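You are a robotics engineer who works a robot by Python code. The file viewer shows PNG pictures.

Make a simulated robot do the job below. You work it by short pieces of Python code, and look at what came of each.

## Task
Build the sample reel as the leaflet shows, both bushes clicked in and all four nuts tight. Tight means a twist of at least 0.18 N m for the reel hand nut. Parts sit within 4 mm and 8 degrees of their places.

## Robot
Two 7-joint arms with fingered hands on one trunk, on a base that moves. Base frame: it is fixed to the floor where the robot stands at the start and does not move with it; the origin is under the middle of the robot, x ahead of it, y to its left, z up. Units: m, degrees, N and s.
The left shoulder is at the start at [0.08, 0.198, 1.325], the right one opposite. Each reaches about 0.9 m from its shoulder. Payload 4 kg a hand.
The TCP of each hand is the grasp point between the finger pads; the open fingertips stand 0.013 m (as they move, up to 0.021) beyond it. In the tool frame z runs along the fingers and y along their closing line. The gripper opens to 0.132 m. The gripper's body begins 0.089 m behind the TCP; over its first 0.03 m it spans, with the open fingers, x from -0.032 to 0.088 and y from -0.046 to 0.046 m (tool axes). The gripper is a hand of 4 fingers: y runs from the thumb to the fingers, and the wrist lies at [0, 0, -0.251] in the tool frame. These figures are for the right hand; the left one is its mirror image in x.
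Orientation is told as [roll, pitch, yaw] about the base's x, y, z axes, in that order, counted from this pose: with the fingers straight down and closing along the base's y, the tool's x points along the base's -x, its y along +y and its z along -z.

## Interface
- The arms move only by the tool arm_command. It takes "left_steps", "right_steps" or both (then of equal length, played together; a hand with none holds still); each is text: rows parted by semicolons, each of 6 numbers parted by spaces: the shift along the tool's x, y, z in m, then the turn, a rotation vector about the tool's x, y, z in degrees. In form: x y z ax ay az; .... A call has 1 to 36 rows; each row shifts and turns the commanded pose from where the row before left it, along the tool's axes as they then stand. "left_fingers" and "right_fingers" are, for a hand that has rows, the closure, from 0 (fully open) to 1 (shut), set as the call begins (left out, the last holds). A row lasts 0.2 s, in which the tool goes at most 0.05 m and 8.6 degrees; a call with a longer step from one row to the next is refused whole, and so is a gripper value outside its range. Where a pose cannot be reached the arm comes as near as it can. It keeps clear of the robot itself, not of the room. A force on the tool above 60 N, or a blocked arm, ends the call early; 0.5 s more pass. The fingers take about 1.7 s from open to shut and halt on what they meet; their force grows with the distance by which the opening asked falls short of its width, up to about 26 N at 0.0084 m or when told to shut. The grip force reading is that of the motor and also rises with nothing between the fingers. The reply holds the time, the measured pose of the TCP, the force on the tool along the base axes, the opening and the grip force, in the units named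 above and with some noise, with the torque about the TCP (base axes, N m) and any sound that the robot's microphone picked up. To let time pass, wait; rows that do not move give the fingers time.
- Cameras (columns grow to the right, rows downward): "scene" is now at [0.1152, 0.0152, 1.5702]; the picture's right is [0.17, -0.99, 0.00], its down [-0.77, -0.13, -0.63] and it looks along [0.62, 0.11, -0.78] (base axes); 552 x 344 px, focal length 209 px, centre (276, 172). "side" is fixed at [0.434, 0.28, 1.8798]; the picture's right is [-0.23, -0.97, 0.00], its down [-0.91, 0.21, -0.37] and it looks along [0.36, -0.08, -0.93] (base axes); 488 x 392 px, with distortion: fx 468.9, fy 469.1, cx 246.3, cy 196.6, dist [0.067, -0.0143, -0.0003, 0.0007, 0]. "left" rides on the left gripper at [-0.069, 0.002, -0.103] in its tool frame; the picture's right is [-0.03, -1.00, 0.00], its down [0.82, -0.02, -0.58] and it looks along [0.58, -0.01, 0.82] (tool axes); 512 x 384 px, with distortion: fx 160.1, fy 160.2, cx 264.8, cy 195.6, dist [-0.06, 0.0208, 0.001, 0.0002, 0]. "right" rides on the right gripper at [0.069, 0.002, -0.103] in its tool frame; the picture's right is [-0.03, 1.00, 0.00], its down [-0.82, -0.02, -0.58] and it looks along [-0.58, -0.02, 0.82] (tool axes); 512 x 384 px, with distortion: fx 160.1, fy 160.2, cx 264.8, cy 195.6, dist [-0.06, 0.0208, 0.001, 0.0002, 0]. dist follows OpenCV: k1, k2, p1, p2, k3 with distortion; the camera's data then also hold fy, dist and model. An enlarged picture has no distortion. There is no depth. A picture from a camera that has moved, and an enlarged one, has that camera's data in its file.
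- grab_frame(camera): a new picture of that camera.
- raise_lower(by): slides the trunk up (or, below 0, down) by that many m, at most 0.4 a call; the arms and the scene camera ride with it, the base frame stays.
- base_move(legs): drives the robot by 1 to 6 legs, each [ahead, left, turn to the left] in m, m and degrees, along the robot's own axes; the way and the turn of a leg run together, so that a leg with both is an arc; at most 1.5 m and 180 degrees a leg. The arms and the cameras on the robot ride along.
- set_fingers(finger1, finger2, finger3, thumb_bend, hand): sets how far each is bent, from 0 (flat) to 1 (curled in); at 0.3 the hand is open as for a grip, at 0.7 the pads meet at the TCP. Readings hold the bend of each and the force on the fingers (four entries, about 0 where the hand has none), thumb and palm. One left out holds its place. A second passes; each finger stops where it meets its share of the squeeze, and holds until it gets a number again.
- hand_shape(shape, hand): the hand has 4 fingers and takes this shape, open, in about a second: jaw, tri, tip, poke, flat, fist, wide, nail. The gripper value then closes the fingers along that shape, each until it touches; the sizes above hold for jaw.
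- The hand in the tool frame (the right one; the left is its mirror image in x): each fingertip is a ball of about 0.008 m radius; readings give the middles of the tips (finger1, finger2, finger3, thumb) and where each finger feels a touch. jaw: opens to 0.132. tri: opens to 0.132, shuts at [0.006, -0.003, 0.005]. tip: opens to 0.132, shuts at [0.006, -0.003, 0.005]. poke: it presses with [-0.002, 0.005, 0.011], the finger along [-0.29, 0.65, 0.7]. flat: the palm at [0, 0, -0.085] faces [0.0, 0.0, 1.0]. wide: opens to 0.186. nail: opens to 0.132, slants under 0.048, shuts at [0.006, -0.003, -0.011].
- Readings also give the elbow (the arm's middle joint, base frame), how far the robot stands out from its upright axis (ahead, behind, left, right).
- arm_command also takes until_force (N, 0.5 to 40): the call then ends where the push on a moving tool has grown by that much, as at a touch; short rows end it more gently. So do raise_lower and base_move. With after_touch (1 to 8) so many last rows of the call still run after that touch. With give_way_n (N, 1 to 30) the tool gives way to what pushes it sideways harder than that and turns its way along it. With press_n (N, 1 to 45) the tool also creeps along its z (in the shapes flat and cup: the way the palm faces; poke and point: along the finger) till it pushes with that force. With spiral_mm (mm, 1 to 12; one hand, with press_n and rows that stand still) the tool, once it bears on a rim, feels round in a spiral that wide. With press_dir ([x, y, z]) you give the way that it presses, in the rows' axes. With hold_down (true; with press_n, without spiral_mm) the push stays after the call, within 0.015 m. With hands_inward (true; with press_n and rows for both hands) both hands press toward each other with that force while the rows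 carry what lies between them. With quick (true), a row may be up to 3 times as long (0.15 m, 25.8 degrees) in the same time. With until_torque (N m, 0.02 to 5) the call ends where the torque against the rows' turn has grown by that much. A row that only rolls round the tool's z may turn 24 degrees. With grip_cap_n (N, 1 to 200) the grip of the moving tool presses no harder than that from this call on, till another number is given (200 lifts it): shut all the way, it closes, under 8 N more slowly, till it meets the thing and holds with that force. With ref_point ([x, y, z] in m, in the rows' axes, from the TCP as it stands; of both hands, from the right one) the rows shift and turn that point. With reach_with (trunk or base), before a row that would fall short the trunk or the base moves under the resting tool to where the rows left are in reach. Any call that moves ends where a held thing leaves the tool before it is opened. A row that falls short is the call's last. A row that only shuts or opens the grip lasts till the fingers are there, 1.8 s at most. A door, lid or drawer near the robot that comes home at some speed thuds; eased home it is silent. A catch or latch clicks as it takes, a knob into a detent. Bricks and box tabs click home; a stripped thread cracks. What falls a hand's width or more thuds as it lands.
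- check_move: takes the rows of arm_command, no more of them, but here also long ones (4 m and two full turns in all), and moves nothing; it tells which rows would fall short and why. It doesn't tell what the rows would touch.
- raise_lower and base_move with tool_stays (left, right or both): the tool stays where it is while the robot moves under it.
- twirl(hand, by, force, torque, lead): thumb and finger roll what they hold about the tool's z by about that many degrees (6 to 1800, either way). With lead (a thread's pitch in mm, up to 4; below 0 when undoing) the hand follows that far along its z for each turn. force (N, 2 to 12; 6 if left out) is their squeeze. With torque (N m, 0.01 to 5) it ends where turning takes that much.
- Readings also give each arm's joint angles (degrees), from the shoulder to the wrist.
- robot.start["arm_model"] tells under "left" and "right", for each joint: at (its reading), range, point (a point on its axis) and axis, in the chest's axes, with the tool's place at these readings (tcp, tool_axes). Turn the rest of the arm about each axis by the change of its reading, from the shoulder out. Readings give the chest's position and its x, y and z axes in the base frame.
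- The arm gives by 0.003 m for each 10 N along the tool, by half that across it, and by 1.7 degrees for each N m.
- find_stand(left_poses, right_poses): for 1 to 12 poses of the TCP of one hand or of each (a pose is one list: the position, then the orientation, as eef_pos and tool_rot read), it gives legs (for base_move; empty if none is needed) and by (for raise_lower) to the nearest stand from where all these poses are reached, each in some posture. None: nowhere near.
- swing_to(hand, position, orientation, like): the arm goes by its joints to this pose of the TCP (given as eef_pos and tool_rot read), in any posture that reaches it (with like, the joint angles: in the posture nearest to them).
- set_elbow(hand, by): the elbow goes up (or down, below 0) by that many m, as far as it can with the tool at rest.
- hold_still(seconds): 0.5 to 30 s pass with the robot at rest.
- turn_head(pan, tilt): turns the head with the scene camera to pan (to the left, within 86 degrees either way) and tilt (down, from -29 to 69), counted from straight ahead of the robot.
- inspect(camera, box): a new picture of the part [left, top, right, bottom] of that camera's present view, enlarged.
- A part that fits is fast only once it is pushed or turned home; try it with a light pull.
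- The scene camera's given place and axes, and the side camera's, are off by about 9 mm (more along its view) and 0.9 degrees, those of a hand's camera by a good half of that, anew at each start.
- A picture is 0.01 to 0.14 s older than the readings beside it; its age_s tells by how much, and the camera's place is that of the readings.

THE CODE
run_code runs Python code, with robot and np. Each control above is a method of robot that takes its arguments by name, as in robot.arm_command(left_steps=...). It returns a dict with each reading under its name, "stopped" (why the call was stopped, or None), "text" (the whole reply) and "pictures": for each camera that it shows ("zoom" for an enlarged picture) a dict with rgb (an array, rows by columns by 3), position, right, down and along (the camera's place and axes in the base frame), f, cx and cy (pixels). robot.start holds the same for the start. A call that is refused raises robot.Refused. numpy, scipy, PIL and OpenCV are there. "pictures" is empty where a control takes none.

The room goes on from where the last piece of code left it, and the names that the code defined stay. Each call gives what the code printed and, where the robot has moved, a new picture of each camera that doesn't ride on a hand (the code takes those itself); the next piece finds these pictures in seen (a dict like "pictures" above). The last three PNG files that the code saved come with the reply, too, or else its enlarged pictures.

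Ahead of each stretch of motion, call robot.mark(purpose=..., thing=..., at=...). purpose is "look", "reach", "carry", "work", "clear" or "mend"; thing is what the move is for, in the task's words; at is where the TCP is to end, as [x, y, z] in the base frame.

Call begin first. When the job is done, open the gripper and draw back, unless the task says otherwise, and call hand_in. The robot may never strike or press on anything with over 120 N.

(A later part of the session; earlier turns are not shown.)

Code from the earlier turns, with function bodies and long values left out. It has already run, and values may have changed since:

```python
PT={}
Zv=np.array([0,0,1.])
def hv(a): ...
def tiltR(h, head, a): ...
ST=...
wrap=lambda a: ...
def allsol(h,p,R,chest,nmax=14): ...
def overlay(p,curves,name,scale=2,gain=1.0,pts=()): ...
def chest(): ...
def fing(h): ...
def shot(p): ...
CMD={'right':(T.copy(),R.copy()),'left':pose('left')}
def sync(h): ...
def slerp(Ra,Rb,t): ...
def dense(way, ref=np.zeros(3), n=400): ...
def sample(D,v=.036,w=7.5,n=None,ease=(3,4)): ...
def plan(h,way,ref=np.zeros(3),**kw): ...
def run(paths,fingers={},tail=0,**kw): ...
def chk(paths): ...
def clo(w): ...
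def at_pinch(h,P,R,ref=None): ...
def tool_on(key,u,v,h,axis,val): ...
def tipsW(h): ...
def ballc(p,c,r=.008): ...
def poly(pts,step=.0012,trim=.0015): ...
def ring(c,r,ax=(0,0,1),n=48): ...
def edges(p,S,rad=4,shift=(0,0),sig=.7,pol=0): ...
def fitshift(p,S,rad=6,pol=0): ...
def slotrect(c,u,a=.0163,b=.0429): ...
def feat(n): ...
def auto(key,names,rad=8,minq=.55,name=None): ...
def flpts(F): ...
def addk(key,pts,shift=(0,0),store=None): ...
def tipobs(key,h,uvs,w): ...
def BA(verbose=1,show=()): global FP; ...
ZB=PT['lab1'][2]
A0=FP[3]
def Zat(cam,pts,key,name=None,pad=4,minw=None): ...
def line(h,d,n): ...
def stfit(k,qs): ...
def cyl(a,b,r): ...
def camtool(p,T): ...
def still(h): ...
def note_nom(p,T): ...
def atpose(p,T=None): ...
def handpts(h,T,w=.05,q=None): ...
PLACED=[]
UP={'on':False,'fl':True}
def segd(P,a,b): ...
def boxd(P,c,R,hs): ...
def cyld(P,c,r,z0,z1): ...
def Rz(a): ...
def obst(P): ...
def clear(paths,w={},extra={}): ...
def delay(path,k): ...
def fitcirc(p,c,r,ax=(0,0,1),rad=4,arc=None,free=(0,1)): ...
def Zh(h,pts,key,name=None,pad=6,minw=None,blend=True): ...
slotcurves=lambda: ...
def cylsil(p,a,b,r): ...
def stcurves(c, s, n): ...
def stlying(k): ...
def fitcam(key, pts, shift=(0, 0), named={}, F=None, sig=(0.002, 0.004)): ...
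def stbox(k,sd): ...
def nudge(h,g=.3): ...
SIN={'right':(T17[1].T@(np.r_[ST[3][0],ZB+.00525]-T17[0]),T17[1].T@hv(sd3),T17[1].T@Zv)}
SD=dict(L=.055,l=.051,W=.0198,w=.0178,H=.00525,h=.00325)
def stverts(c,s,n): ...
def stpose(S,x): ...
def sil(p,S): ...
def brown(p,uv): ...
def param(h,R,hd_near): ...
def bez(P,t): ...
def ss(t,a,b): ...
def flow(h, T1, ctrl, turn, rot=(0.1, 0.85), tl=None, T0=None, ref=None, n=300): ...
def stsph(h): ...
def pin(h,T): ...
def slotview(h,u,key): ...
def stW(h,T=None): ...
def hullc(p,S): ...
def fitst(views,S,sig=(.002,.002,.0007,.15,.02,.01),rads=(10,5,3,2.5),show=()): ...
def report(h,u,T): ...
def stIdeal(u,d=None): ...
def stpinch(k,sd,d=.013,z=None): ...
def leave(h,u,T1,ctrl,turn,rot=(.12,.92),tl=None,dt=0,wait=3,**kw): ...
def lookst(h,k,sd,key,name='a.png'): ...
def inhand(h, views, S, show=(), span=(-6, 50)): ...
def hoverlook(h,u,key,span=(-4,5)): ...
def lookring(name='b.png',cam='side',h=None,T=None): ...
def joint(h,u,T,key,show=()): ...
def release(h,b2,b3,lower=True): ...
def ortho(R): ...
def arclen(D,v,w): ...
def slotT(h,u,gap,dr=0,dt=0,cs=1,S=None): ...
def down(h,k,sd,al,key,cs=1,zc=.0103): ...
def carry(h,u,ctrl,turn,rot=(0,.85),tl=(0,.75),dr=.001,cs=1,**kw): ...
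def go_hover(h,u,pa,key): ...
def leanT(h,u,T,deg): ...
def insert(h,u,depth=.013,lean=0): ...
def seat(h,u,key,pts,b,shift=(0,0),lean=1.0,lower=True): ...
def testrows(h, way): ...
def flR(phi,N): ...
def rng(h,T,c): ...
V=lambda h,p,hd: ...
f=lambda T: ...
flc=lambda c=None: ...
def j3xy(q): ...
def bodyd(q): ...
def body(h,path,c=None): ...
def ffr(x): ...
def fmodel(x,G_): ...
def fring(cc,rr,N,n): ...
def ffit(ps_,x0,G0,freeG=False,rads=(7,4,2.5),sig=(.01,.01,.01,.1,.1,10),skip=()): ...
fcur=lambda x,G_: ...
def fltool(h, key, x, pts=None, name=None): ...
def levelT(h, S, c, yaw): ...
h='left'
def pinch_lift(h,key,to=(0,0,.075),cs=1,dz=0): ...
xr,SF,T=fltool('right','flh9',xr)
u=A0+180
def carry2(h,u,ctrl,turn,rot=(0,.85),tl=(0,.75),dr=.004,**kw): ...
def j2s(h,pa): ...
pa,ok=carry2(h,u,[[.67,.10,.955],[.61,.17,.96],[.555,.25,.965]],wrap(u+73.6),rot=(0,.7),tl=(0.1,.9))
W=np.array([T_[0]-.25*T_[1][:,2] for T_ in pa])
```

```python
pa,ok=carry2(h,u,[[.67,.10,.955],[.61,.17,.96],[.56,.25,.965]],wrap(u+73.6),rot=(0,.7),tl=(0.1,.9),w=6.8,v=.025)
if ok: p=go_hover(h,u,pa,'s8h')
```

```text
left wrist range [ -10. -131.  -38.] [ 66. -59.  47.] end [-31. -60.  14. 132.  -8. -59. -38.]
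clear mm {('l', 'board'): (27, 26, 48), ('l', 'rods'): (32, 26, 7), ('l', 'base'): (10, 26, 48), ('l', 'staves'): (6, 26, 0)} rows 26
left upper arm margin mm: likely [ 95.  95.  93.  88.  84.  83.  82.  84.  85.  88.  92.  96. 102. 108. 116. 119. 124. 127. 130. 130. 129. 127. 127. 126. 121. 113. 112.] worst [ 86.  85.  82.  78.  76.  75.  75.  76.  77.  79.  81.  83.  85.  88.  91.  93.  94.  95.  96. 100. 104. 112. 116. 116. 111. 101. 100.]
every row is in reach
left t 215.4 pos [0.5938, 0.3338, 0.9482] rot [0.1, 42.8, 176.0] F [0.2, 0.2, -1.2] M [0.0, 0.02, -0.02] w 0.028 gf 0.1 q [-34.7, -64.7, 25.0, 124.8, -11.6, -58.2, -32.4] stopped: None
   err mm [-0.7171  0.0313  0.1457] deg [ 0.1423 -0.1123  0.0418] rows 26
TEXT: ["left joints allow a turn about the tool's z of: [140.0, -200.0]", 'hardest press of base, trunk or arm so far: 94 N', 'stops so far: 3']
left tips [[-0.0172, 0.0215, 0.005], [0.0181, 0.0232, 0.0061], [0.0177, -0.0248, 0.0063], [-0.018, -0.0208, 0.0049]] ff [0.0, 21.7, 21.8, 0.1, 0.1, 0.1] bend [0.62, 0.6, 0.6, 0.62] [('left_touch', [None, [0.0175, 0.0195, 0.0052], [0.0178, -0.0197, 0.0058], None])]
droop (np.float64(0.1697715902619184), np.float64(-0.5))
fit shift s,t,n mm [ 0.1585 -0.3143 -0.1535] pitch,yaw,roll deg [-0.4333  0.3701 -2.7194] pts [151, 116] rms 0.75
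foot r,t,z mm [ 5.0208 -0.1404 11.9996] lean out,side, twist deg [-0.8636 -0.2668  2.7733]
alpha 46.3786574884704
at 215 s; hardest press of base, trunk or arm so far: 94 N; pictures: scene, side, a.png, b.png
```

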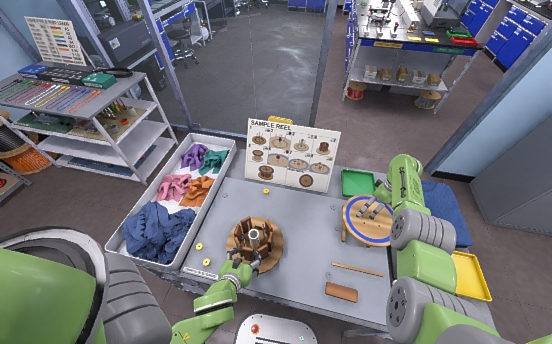

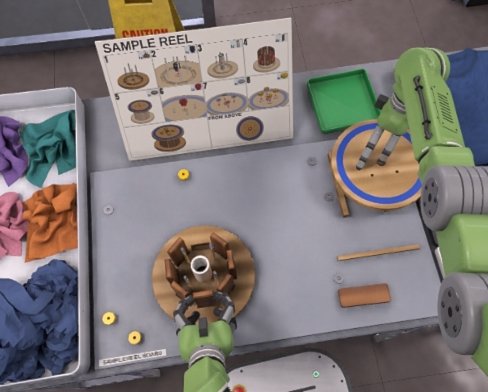

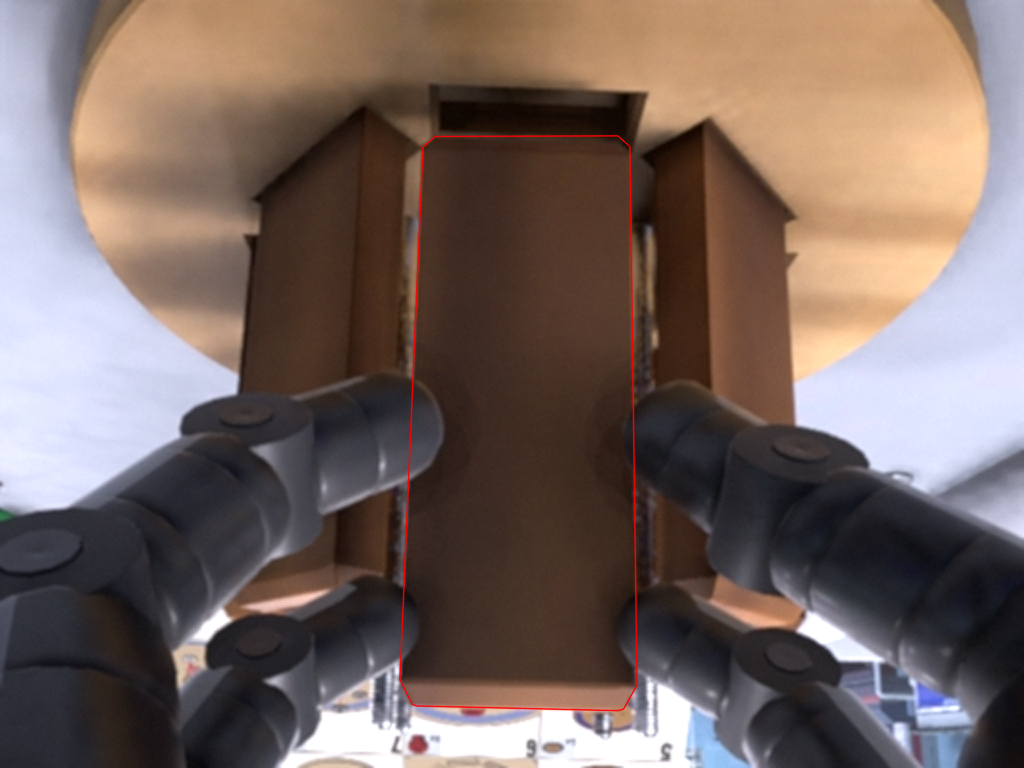

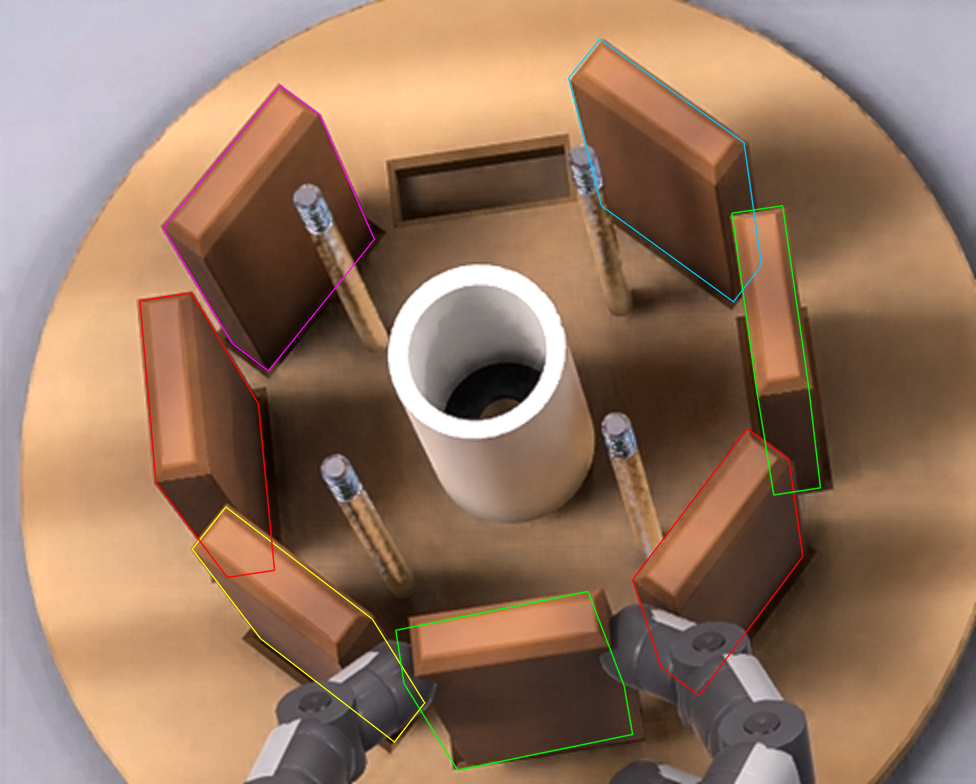

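```python
def untwist(h):
    c,s,n=SIN[h]; n=np.cross(s,[0,1,0]); n/=np.linalg.norm(n); n*=np.sign(n@SIN[h][2]); SIN[h]=(c,s,n)
untwist(h)
pts=[(429,84),(648,92),(364,105),(251,199),(709,117),(797,217),(243,235),(799,253)]
q=fitcam('s8h',pts,(0,0)); T=(q['T'][0],ortho(q['T'][1]))
overlay(q,slotcurves(),'a.png',gain=1.3)
joint(h,u,T,'s8hj',['c.png','b.png']); print(SIN[h])
print(testrows(h,[CMD[h],leanT(h,u,slotT(h,u,.003),1),leanT(h,u,slotT(h,u,-.013),1)]))
```

```text
s8h [('k40', 12), ('k41', 12), ('k51', 13), ('k50', 9), ('k30', 12), ('k31', 9), ('k61', 9), ('k20', 10)]
  tool shift [-0.1924 -2.495  -0.702 ]
  cam shift mm [-0.1786 -2.4932 -0.6458] deg [ 0.0611  0.0265 -0.0158] rms px 0.5778780890481663
fit shift s,t,n mm [-0.0372  0.1316 -1.2441] pitch,yaw,roll deg [-1.1727 -0.0151  0.1992] pts [149, 140] rms 0.57
foot r,t,z mm [ 5.8325  2.3908 11.2751] lean out,side, twist deg [-2.0665 -0.1867 -0.3763]
(array([-0.0068, -0.0007,  0.0388]), array([-0.7046,  0.0025,  0.7096]), array([-0.7096, -0.0035, -0.7045]))
every row is in reach
at 215 s; hardest press of base, trunk or arm so far: 94 N; pictures: scene, side, a.png, c.png, b.png
```

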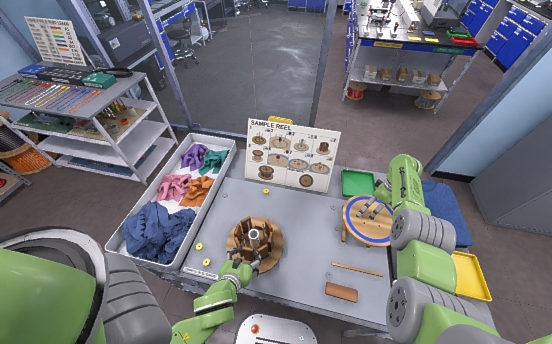

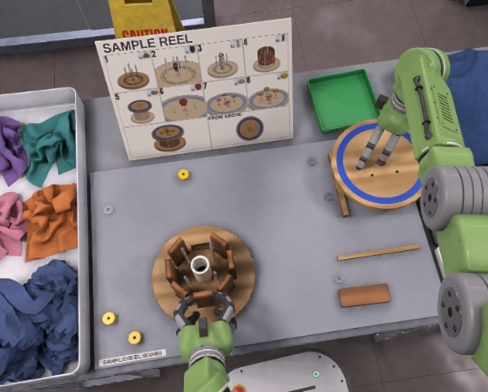

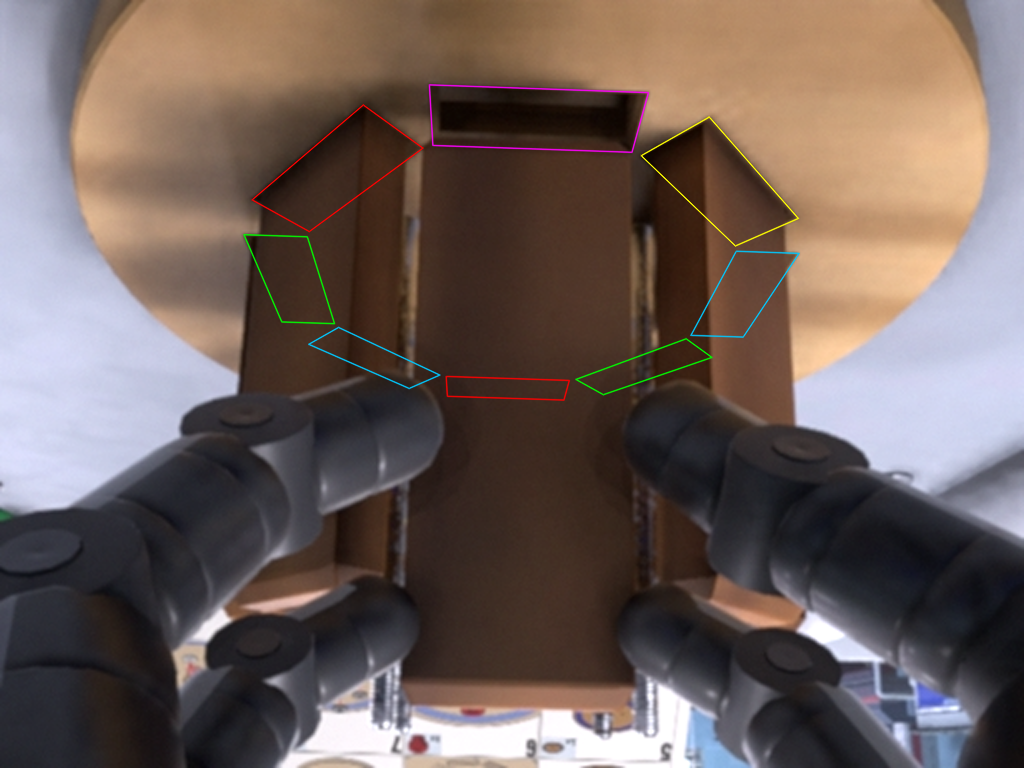

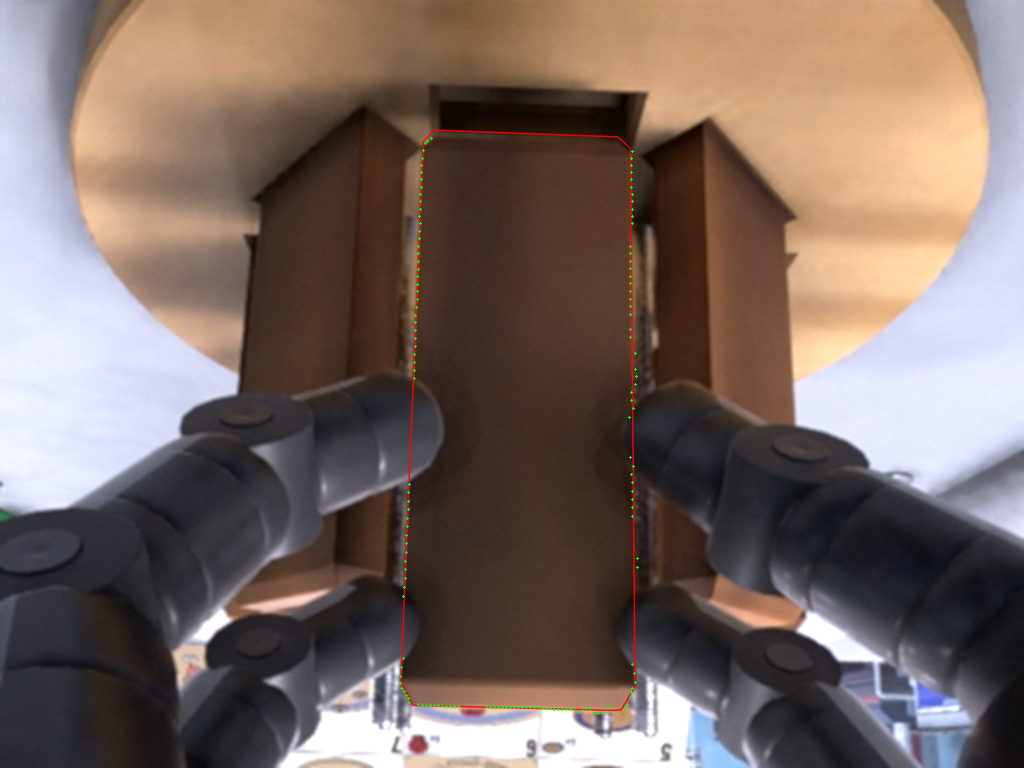

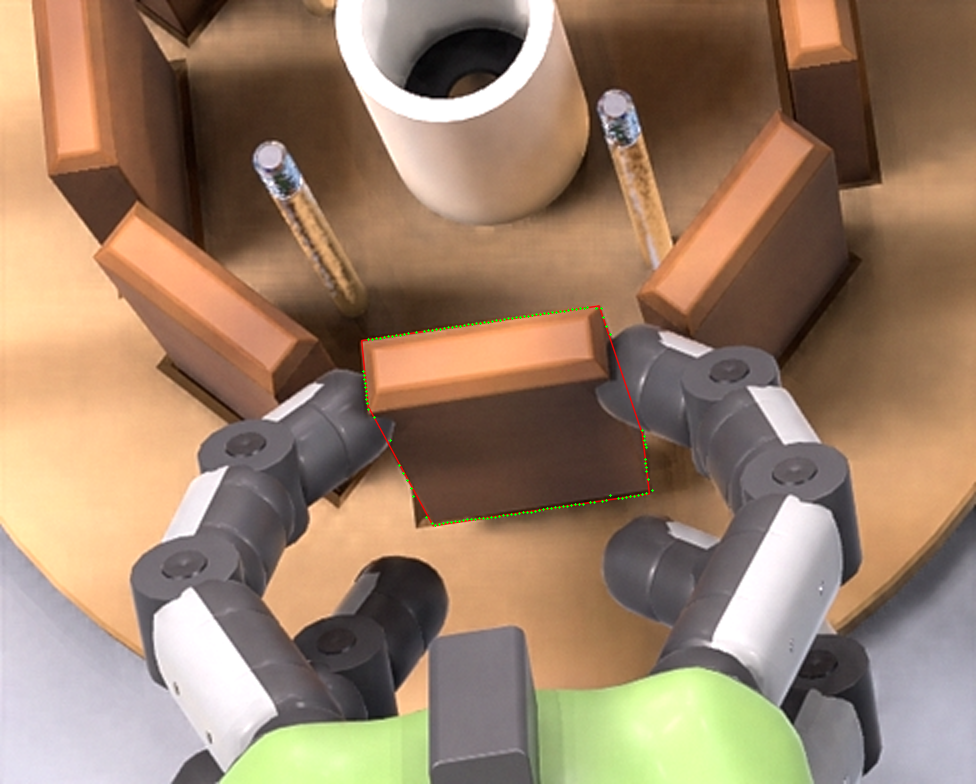

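```python
z=insert(h,u,lean=.7); print(z)
if z<-.008: PLACED.append(u); release(h,.586,.586)
else: lookring(h=h)
xr,SF,T=fltool('right','flh9',xr)
```

```text
left t 217.8 pos [0.5968, 0.3343, 0.9257] rot [0.4, 45.5, 176.3] F [0.4, 1.7, 2.7] M [0.01, -0.04, 0.01] w 0.0281 gf 0.0 q [-35.6, -58.7, 15.1, 124.5, -18.5, -51.9, -28.5] stopped: stopped in row 8 (left hand): the force on the tool changed by as much as was asked; the commanded pose now lies on the row's line, as far along as the tool got
   err mm [0.4278 1.1169 3.4707] deg [-0.4205  0.0213 -0.2908] rows 8
TEXT: ["left joints allow a turn about the tool's z of: [140.0, -200.0]", 'hardest press of base, trunk or arm so far: 94 N', 'stops so far: 3', "stopped in row 8 (left hand): the force on the tool changed by as much as was asked; the commanded pose now lies on the row's line, as far along as the tool got"]
left tips [[-0.0172, 0.0215, 0.005], [0.0183, 0.0248, 0.0063], [0.0177, -0.0248, 0.0063], [-0.018, -0.0208, 0.0049]] ff [0.0, 22.3, 22.6, 0.0, 0.1, 0.0] bend [0.62, 0.6, 0.6, 0.62] [('left_touch', [None, [0.0179, 0.0198, 0.0066], [0.018, -0.0194, 0.0058], None])]
foot r,t,z mm [  0.      -0.     -10.1885] lean out,side, twist deg [ 0.7 -0.   0. ]
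-0.01018849019507806
left t 218.7 pos [0.5976, 0.3351, 0.924] rot [0.4, 45.5, 176.3] F [0.5, -0.1, 0.3] M [-0.01, 0.01, 0.01] w 0.0266 gf 0.0 q [-34.9, -58.8, 15.1, 124.4, -18.2, -51.4, -29.4] stopped: None
left tips [[-0.0172, 0.0215, 0.005], [0.0186, 0.0279, 0.0055], [0.0181, -0.0281, 0.0057], [-0.018, -0.0208, 0.0049]] ff [0.1, 0.0, 0.0, 0.1, 0.0, 0.0] bend [0.62, 0.57, 0.58, 0.62] [('left_touch', [None, [0.0179, 0.0198, 0.0066], [0.018, -0.0194, 0.0058], None])]
ffit [ 0.8408 -0.1247  0.8999 -0.0044  0.0045 -4.0173] G [103.56  87.93   9.94   3.48  40.91] n 221 med 0.13
flange in tool: c mm [18.0824 59.2082  2.3765] N [ 0.0057  0.023  -0.9997] yaw -129.34165002786435
at 219 s; hardest press of base, trunk or arm so far: 94 N; pictures: scene, side, a.png, b.png
```

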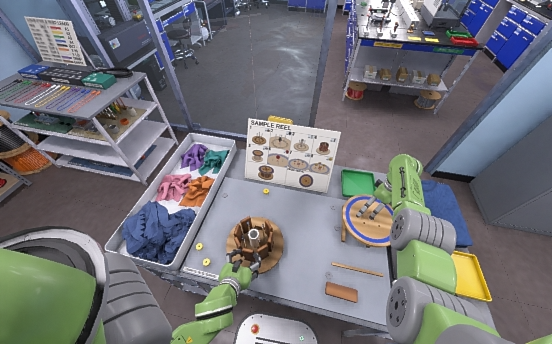

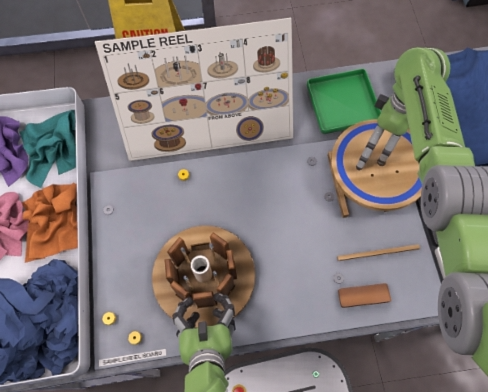

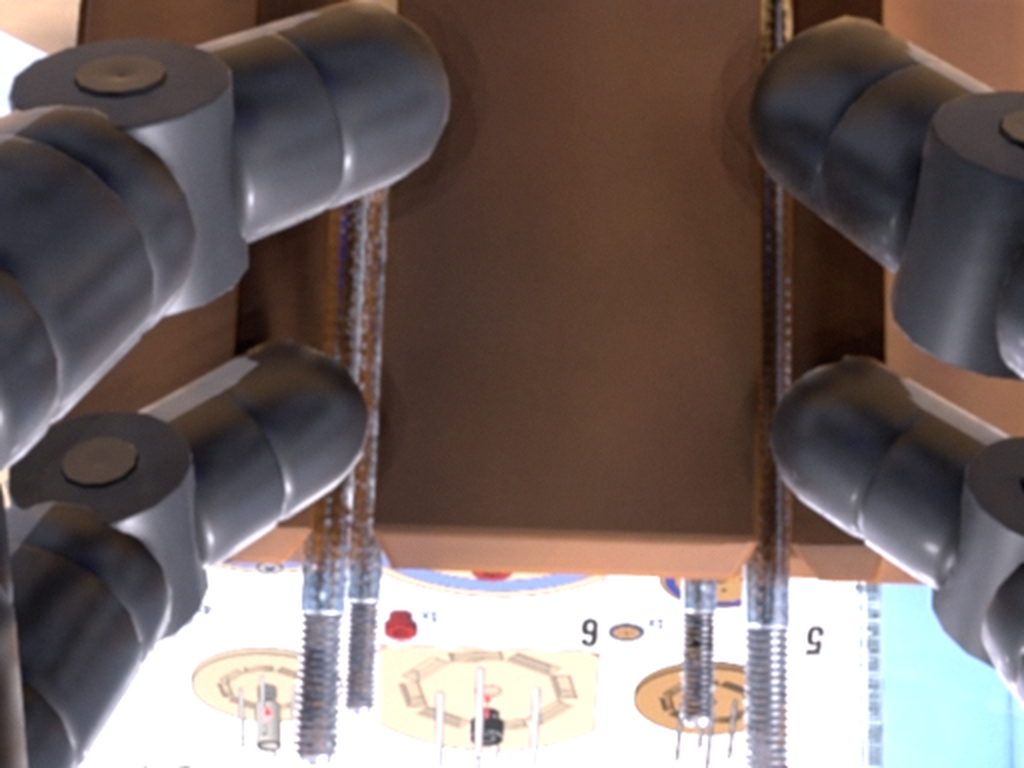

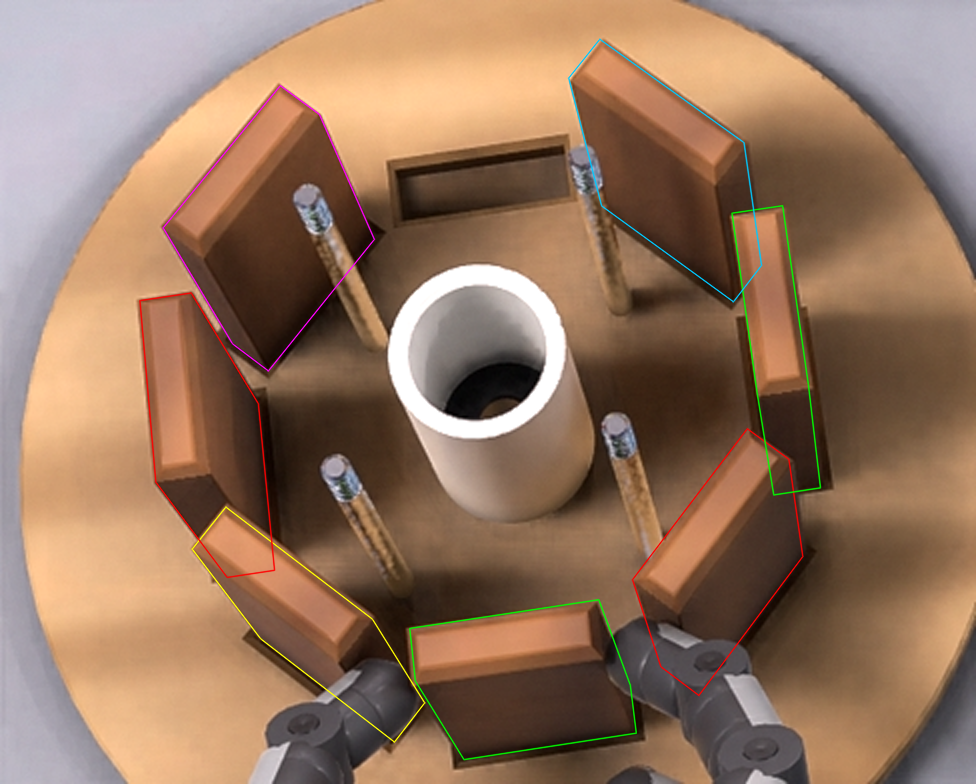

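```python
h='left'; nudge(h,.5); sd=ST[7][1]; al=52
T1=at_pinch(h,stpinch(7,sd,.014,ZB+.05),tiltR(h,sd,al))
e=hv(u)*.6+Zv*.8
head=[CMD[h]]+[(CMD[h][0]+e*d,CMD[h][1]) for d in (.003,.010,.020)]
P0=pin(h,head[-1])
D=flow(h,T1,[P0+e*.04,np.array([.575,.24,.975]),np.array([.58,.10,.96]),pin(h,T1)+[0,0.005,.04]],wrap(sd-u),rot=(.25,.95),tl=(0.03,.9),T0=head[-1])
pa=head+sample(D,v=.03,w=7.2,ease=(1.5,4))[1:]
clear({h:pa},{h:.04}); body(h,pa); j2s(h,pa); t=testrows(h,pa); print(t)
W=np.array([T_[0]-.25*T_[1][:,2] for T_ in pa]); print(np.round(W[::2],3))
```

```text
left wrist range [ -21. -149.  -29.] [ 76. -50.  46.] end [-36. -40.  60.  60.  71. -70.  30.]
clear mm {('l', 'board'): (41, 26, 0), ('l', 'rods'): (30, 0, 0), ('l', 'staves'): (-1, 0, 0)} rows 26
left upper arm margin mm: likely [121. 123. 126. 134. 143. 145. 142. 139. 138. 135. 130. 125. 121. 115. 110. 105.  99.  97.  94.  92.  91.  92.  92.  96.  99. 100.  99.] worst [100. 104. 108. 115. 125. 131. 123. 115. 106. 104. 103. 102. 102. 100.  97.  95.  94.  92.  91.  89.  89.  88.  88.  90.  92.  93.  93.]
[(-34, -61, -39), (-37, -60, -42), (-44, -63, -46), (-46, -60, -43), (-46, -61, -24), (-45, -63, -4), (-42, -60, -25), (-39, -51, -19), (-36, -45, 13), (-33, -43, 3), (-31, -45, 3), (-31, -49, -5), (-34, -52, -5), (-35, -51, -7)]
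every row is in reach
[[0.419 0.346 1.1  ]
 [0.413 0.347 1.108]
 [0.405 0.345 1.126]
 [0.44  0.307 1.18 ]
 [0.486 0.257 1.207]
 [0.532 0.216 1.218]
 [0.575 0.19  1.218]
 [0.611 0.181 1.209]
 [0.636 0.183 1.192]
 [0.647 0.195 1.168]
 [0.641 0.21  1.137]
 [0.619 0.223 1.1  ]
 [0.591 0.225 1.067]
 [0.587 0.221 1.053]]
at 219 s; hardest press of base, trunk or arm so far: 94 N; pictures: scene, side
```

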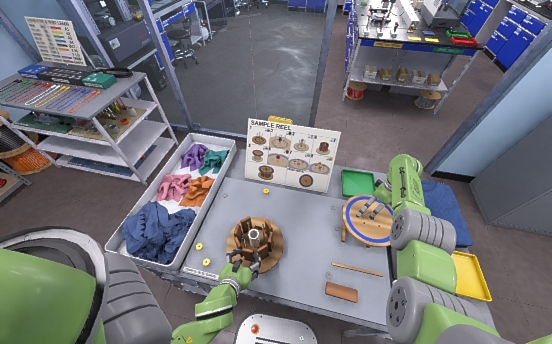

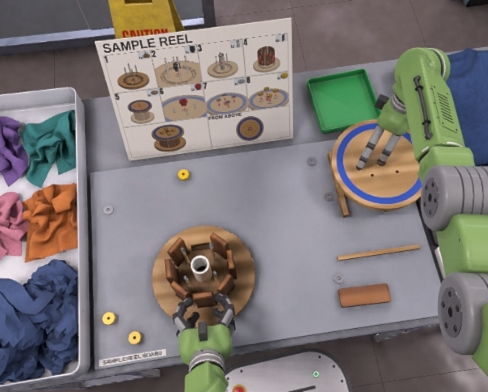

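```python
T1=at_pinch(h,stpinch(7,sd,.025,ZB+.04),tiltR(h,sd,al))
D=flow(h,T1,[P0+e*.04,np.array([.575,.24,.975]),np.array([.58,.10,.96]),pin(h,T1)+[0,0.005,.04]],wrap(sd-u),rot=(.25,.95),tl=(0.03,.9),T0=head[-1])
pa=head+sample(D,v=.03,w=7.2,ease=(1.5,4))[1:]; t=testrows(h,pa); print(t)
if t.startswith('every'):
    robot.mark(purpose='reach',thing='stave',at=pa[-1][0].tolist())
    r=run({h:pa}); nudge(h)
    p=lookst(h,7,sd,'s7pre','a.png'); lookring()
xr,SF,T=fltool('right','flh9',xr)
```

```text
every row is in reach
left t 225.3 pos [0.5668, 0.0151, 0.889] rot [0.0, -52.0, -95.9] F [0.5, -0.2, 0.2] M [0.01, 0.02, 0.0] w 0.0266 gf 0.0 q [-38.0, -32.9, 44.8, 71.2, 69.7, -70.9, 34.8] stopped: None
   err mm [ 0.7537  0.9267 -0.3045] deg [ 0.     -0.     -0.1848] rows 26
TEXT: ["left joints allow a turn about the tool's z of: [210.0, -160.0]", 'hardest press of base, trunk or arm so far: 94 N', 'stops so far: 3']
fit shift s,t,n mm [ 0.7567 -0.9639  0.8673] pitch,yaw,roll deg [ 1.3393 -0.1079 -0.0337] pts [250] rms 0.46
((np.float64(0.5626647385427715), np.float64(-0.009115553939490971)), np.float64(-95.82350736611845))
ffit [ 0.8409 -0.1247  0.8997 -0.0056  0.0049 -4.0353] G [103.56  87.93   9.94   3.48  40.91] n 220 med 0.13
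flange in tool: c mm [18.12   59.2293  2.5163] N [ 0.0059  0.0243 -0.9997] yaw -129.34485468012434
at 225 s; hardest press of base, trunk or arm so far: 94 N; pictures: scene, side, a.png, b.png
```

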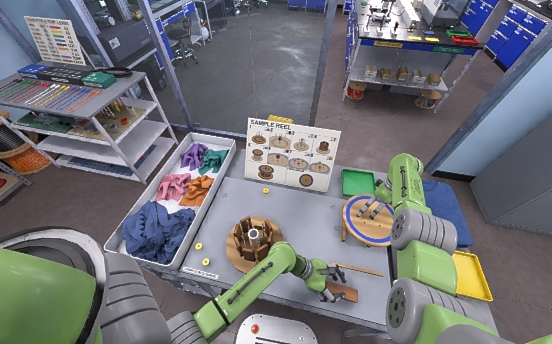

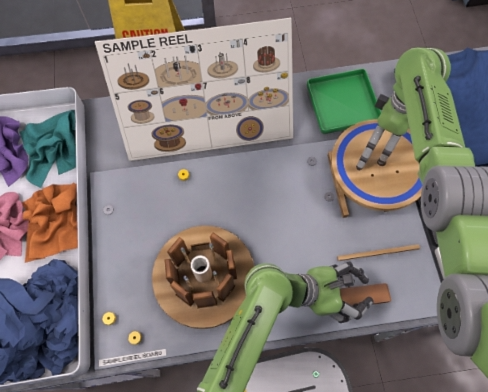

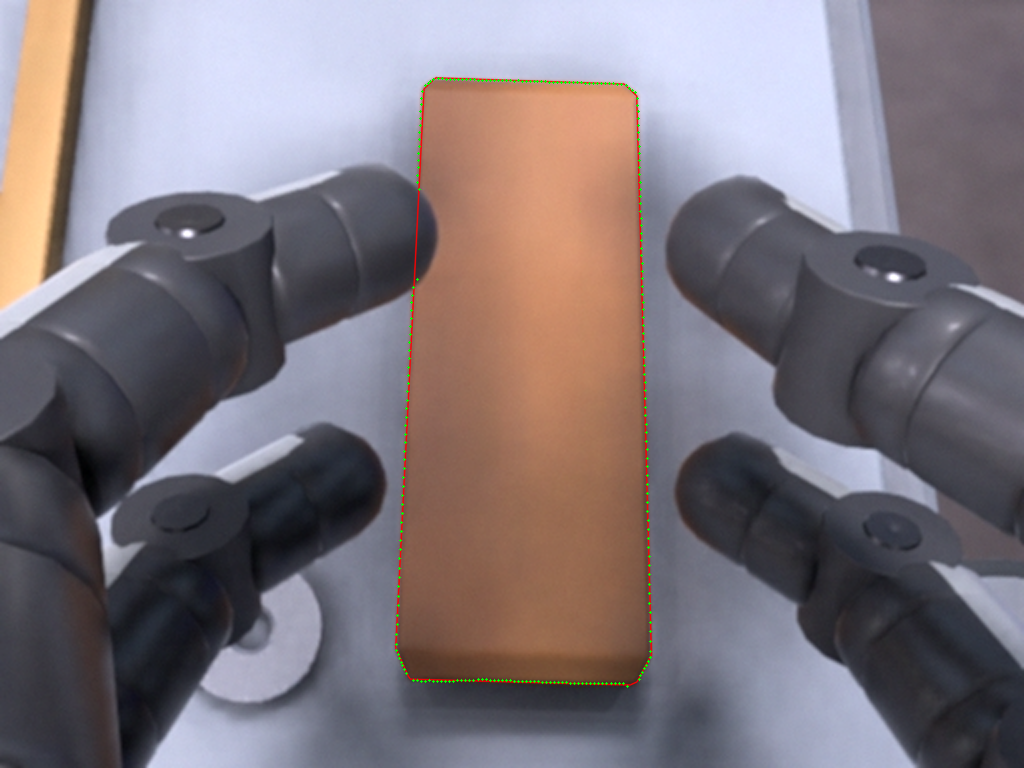

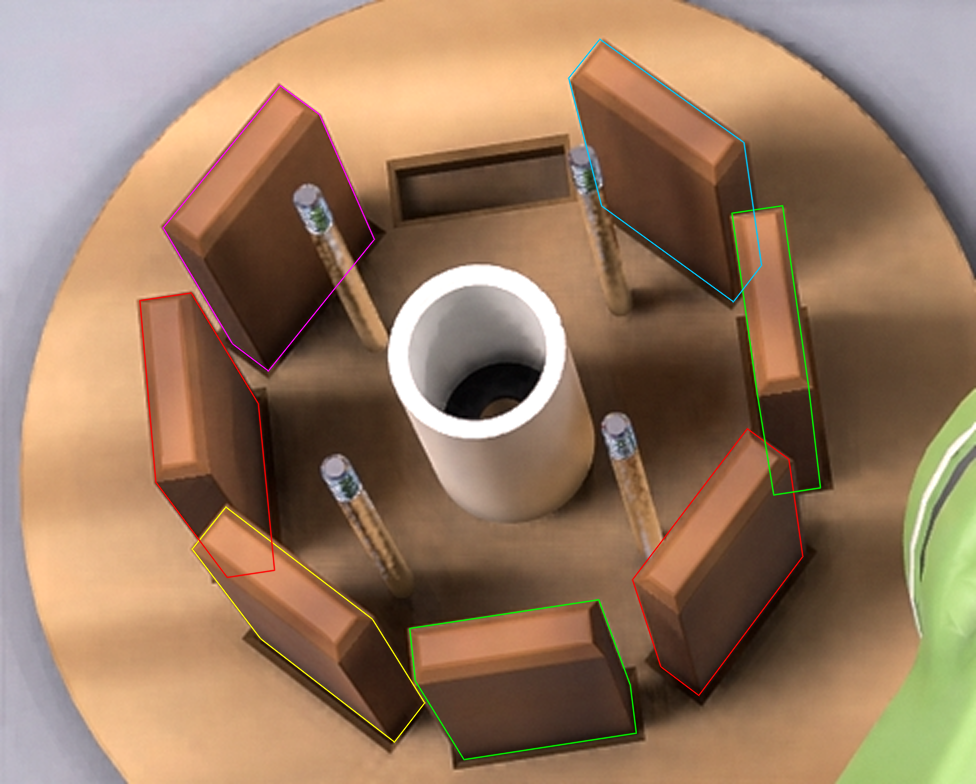

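```python
sd=ST[7][1]; T_=at_pinch(h,stpinch(7,sd,.026,ZB+.0105),tiltR(h,sd,al))
pa=plan(h,[(T_[0]+[0,0,.015],T_[1]),T_],v=.008,ease=(2.5,2.5))
robot.mark(purpose='reach',thing='stave',at=pa[-1][0].tolist())
r=run({h:pa},{h:clo(.051)}); nudge(h); old=np.array(ST[7][0]); fing(h)
p=lookst(h,7,sd,'s7d','b.png'); T=p['T']; sd=ST[7][1]
SIN[h]=(T[1].T@(np.r_[ST[7][0],ZB+SD['H']]-T[0]),T[1].T@hv(sd),T[1].T@Zv); print(SIN[h])
if np.linalg.norm(old-ST[7][0])<.004: pinch_lift(h,'s7l',to=(.01,0,.07))
```

```text
left t 227.1 pos [0.5647, 0.0147, 0.8612] rot [0.0, -52.0, -95.9] F [-0.2, 0.0, -0.3] M [-0.01, -0.04, 0.0] w 0.0509 gf 0.0 q [-38.2, -29.7, 40.9, 67.4, 70.5, -67.3, 29.8] stopped: None
   err mm [-0.1826  2.0702  1.3955] deg [ 0.     -0.     -0.0765] rows 7
TEXT: ["left joints allow a turn about the tool's z of: [210.0, -170.0]", 'hardest press of base, trunk or arm so far: 94 N', 'stops so far: 3']
left tips [[-0.0176, 0.0332, 0.0046], [0.018, 0.0326, 0.0048], [0.0179, -0.0332, 0.0051], [-0.0183, -0.0331, 0.0054]] ff [0.1, 0.1, 0.0, 0.0, 0.0, 0.0] bend [0.55, 0.55, 0.55, 0.54] [('left_touch', [None, [0.0179, 0.0198, 0.0066], [0.018, -0.0194, 0.0058], None])]
fit shift s,t,n mm [-0.6017 -0.0923  0.8604] pitch,yaw,roll deg [ 1.2757  0.0555 -0.0257] pts [275] rms 0.38
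((np.float64(0.5626824504403526), np.float64(-0.008412510959655964)), np.float64(-95.76828978038212))
(array([ 0.0039, -0.0001,  0.0322]), array([-0.6154,  0.0021,  0.7882]), array([-0.7882,  0.0005, -0.6154]))
left t 230.2 pos [0.5649, 0.0146, 0.8616] rot [0.0, -52.0, -96.0] F [0.4, -0.3, 1.8] M [0.01, 0.0, -0.01] w 0.0279 gf 0.1 q [-38.2, -29.7, 41.0, 67.4, 70.5, -67.4, 29.8] stopped: None
   err mm [0.0722 1.3491 1.3769] deg [ 0.      0.     -0.1535] rows 9
TEXT: ["left joints allow a turn about the tool's z of: [210.0, -170.0]", 'hardest press of base, trunk or arm so far: 94 N', 'stops so far: 3']
left tips [[-0.0183, 0.0207, 0.0047], [0.0175, 0.0256, 0.0063], [0.0177, -0.025, 0.0062], [-0.0185, -0.0213, 0.0049]] ff [0.1, 9.7, 9.2, 0.0, 0.1, 0.1] bend [0.62, 0.59, 0.59, 0.62] [('left_touch', [None, [0.0182, 0.0194, 0.0062], [0.0186, -0.02, 0.0056], None])]
left t 231.9 pos [0.5754, 0.0128, 0.9302] rot [0.1, -52.0, -95.8] F [0.6, -0.8, -0.5] M [0.02, 0.01, -0.02] w 0.0279 gf 0.1 q [-37.2, -35.4, 50.0, 74.6, 69.2, -76.7, 41.7] stopped: None
   err mm [ 0.5722 -0.4509 -0.0231] deg [-0.0062 -0.0612  0.1253] rows 6
TEXT: ["left joints allow a turn about the tool's z of: [220.0, -150.0]", 'hardest press of base, trunk or arm so far: 94 N', 'stops so far: 3']
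left tips [[-0.0183, 0.0207, 0.0047], [0.0175, 0.0256, 0.0063], [0.0177, -0.025, 0.0062], [-0.0185, -0.0213, 0.0049]] ff [0.0, 15.8, 15.8, 0.0, 0.0, 0.1] bend [0.62, 0.6, 0.6, 0.62] [('left_touch', [None, [0.0184, 0.0208, 0.006], [0.018, -0.0193, 0.006], None])]
droop (np.float64(0.25), np.float64(3.0))
fit shift s,t,n mm [ 0.7254 -0.3885  0.3373] pitch,yaw,roll deg [ 0.4704  0.1202 -0.1059] pts [247] rms 0.41
alpha 55.491049598504965
at 232 s; hardest press of base, trunk or arm so far: 94 N; pictures: scene, side, b.png, a.png
```

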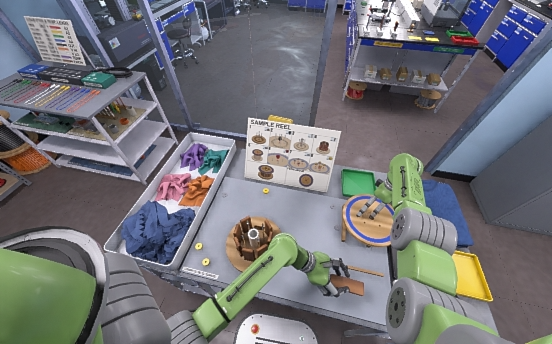

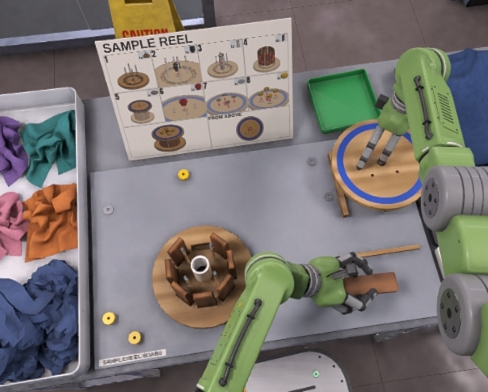

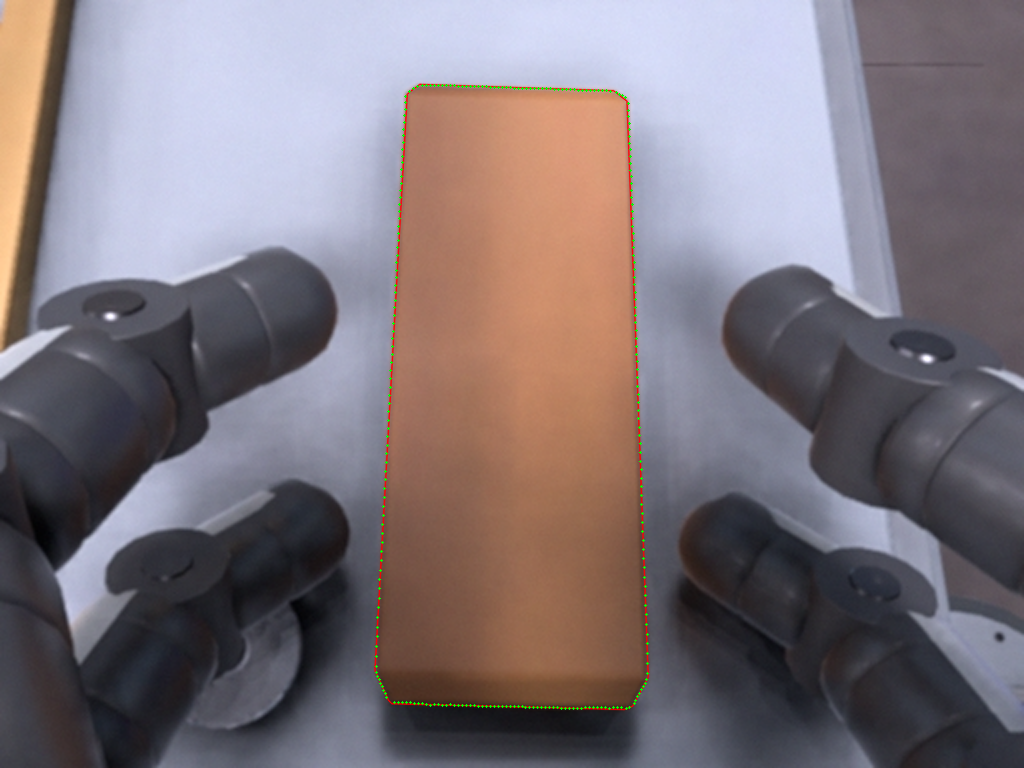

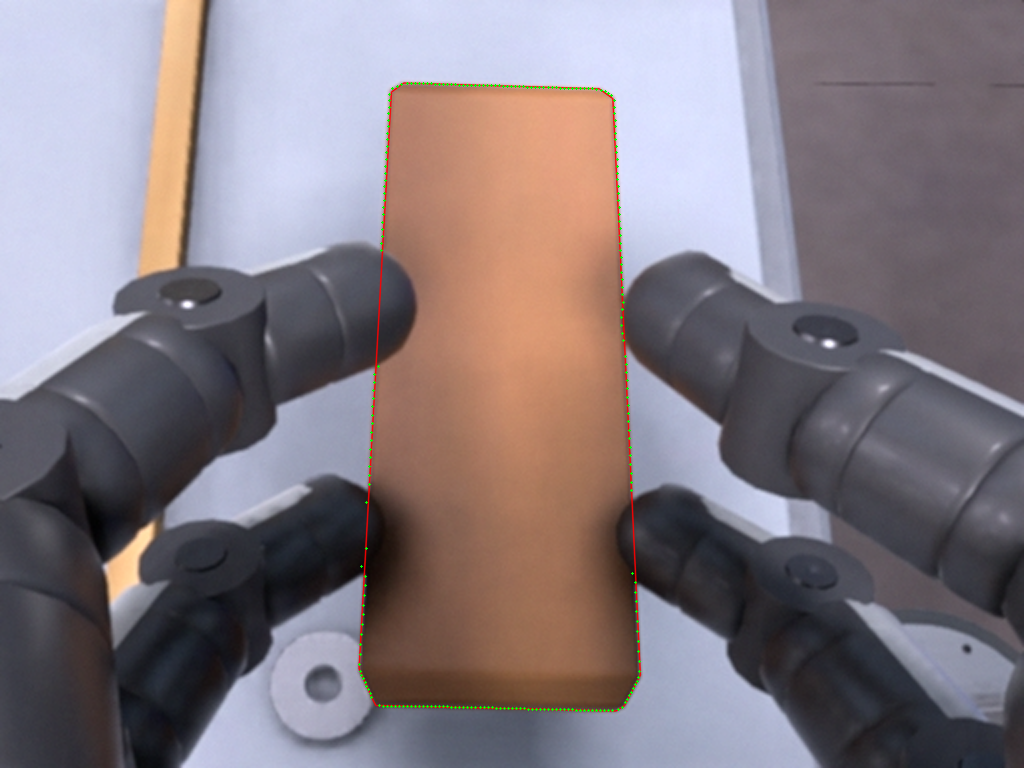

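```python
u=A0; UP['fl']=True; fc0=PT['fc'].copy(); PT['fc']=np.array([.841,-.125,.9])
pa,ok=carry2(h,u,[[.62,.05,.97],[.74,.12,.98],[.83,.25,.975]],wrap(u+95.8),rot=(0.05,.85),tl=(0.05,.85),v=.03,w=7.5); j2s(h,pa); print(rng(h,pa[-1],chest()))
```

```text
left wrist range [  49. -149.   41.] [ 72. -76. 153.] end [  -7.   33.   37.    6.   59. -144.  150.]
clear mm {('l', 'board'): (27, 23, 48), ('l', 'rods'): (32, 23, 44), ('l', 'base'): (10, 23, 48), ('l', 'staves'): (5, 23, 0)} rows 23
left upper arm margin mm: likely [101. 101.  98.  94.  91.  88.  85.  83.  82.  80.  80.  84.  89.  96. 107. 125. 144. 164. 184. 203. 217. 211. 204. 200.] worst [ 95.  94.  91.  88.  86.  84.  83.  82.  81.  80.  79.  79.  83.  93. 107. 125. 144. 160. 180. 199. 210. 207. 200. 200.]
every row is in reach
[(-37, -52, -4), (-33, -52, -9), (-29, -52, -1), (-27, -49, 4), (-26, -40, 6), (-25, -31, 18), (-23, -18, 28), (-20, -3, 34), (-16, 12, 21), (-12, 25, 30), (-8, 37, 40), (-7, 33, 34)]
j1=-7 j2[33,34] m20 d0.615
at 232 s; hardest press of base, trunk or arm so far: 94 N; pictures: scene, side
```

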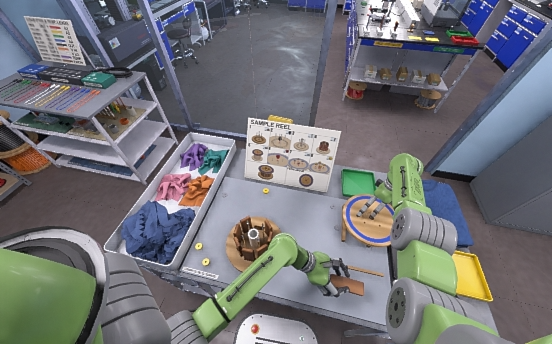

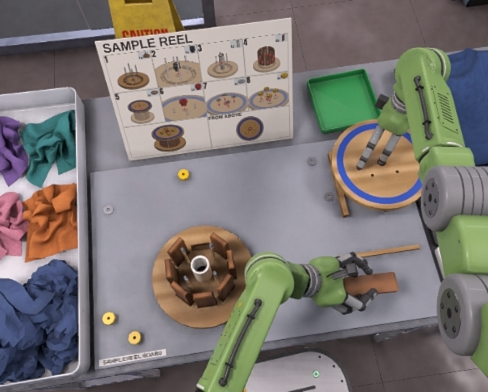

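```python
if ok: p=go_hover(h,u,pa,'s7h'); lookring(cam='scene',h=h,T=p['T'])
xr,SF,T=fltool('right','flh9',xr)
```

```text
left t 237.8 pos [0.7744, 0.3232, 0.9397] rot [-0.1, 34.5, -4.2] F [0.1, 0.0, -0.1] M [-0.02, -0.01, 0.02] w 0.0278 gf 0.0 q [-7.1, 34.8, 38.5, 0.8, 55.1, -138.9, 146.3] stopped: None
   err mm [-0.5658  0.8434 -0.4279] deg [ 0.1545 -0.0193 -0.1024] rows 23
TEXT: ["left joints allow a turn about the tool's z of: [340.0, -20.0]", 'hardest press of base, trunk or arm so far: 94 N', 'stops so far: 3']
left tips [[-0.0183, 0.0207, 0.0047], [0.0175, 0.0256, 0.0063], [0.0177, -0.025, 0.0062], [-0.0185, -0.0213, 0.0049]] ff [0.1, 21.9, 21.7, 0.0, 0.1, 0.0] bend [0.62, 0.6, 0.6, 0.62] [('left_touch', [None, [0.0176, 0.0198, 0.0063], [0.0181, -0.02, 0.006], None])]
droop (np.float64(0.13187552948660836), np.float64(-5.0))
fit shift s,t,n mm [-0.2521 -0.4667 -1.2071] pitch,yaw,roll deg [-0.4991  0.7921  0.7939] pts [172, 121] rms 0.77
foot r,t,z mm [11.6086  1.6513 11.6244] lean out,side, twist deg [-5.5151 -0.8919 -0.865 ]
alpha 49.97754891754623
ffit [ 0.8411 -0.1257  0.8994 -0.0063  0.0064 -3.985 ] G [103.56  87.93   9.94   3.48  40.91] n 219 med 0.13
flange in tool: c mm [18.1568 59.2431  2.7241] N [ 0.0061  0.0261 -0.9996] yaw -129.36822952565103
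at 238 s; hardest press of base, trunk or arm so far: 94 N; pictures: scene, side, a.png, b.png
```

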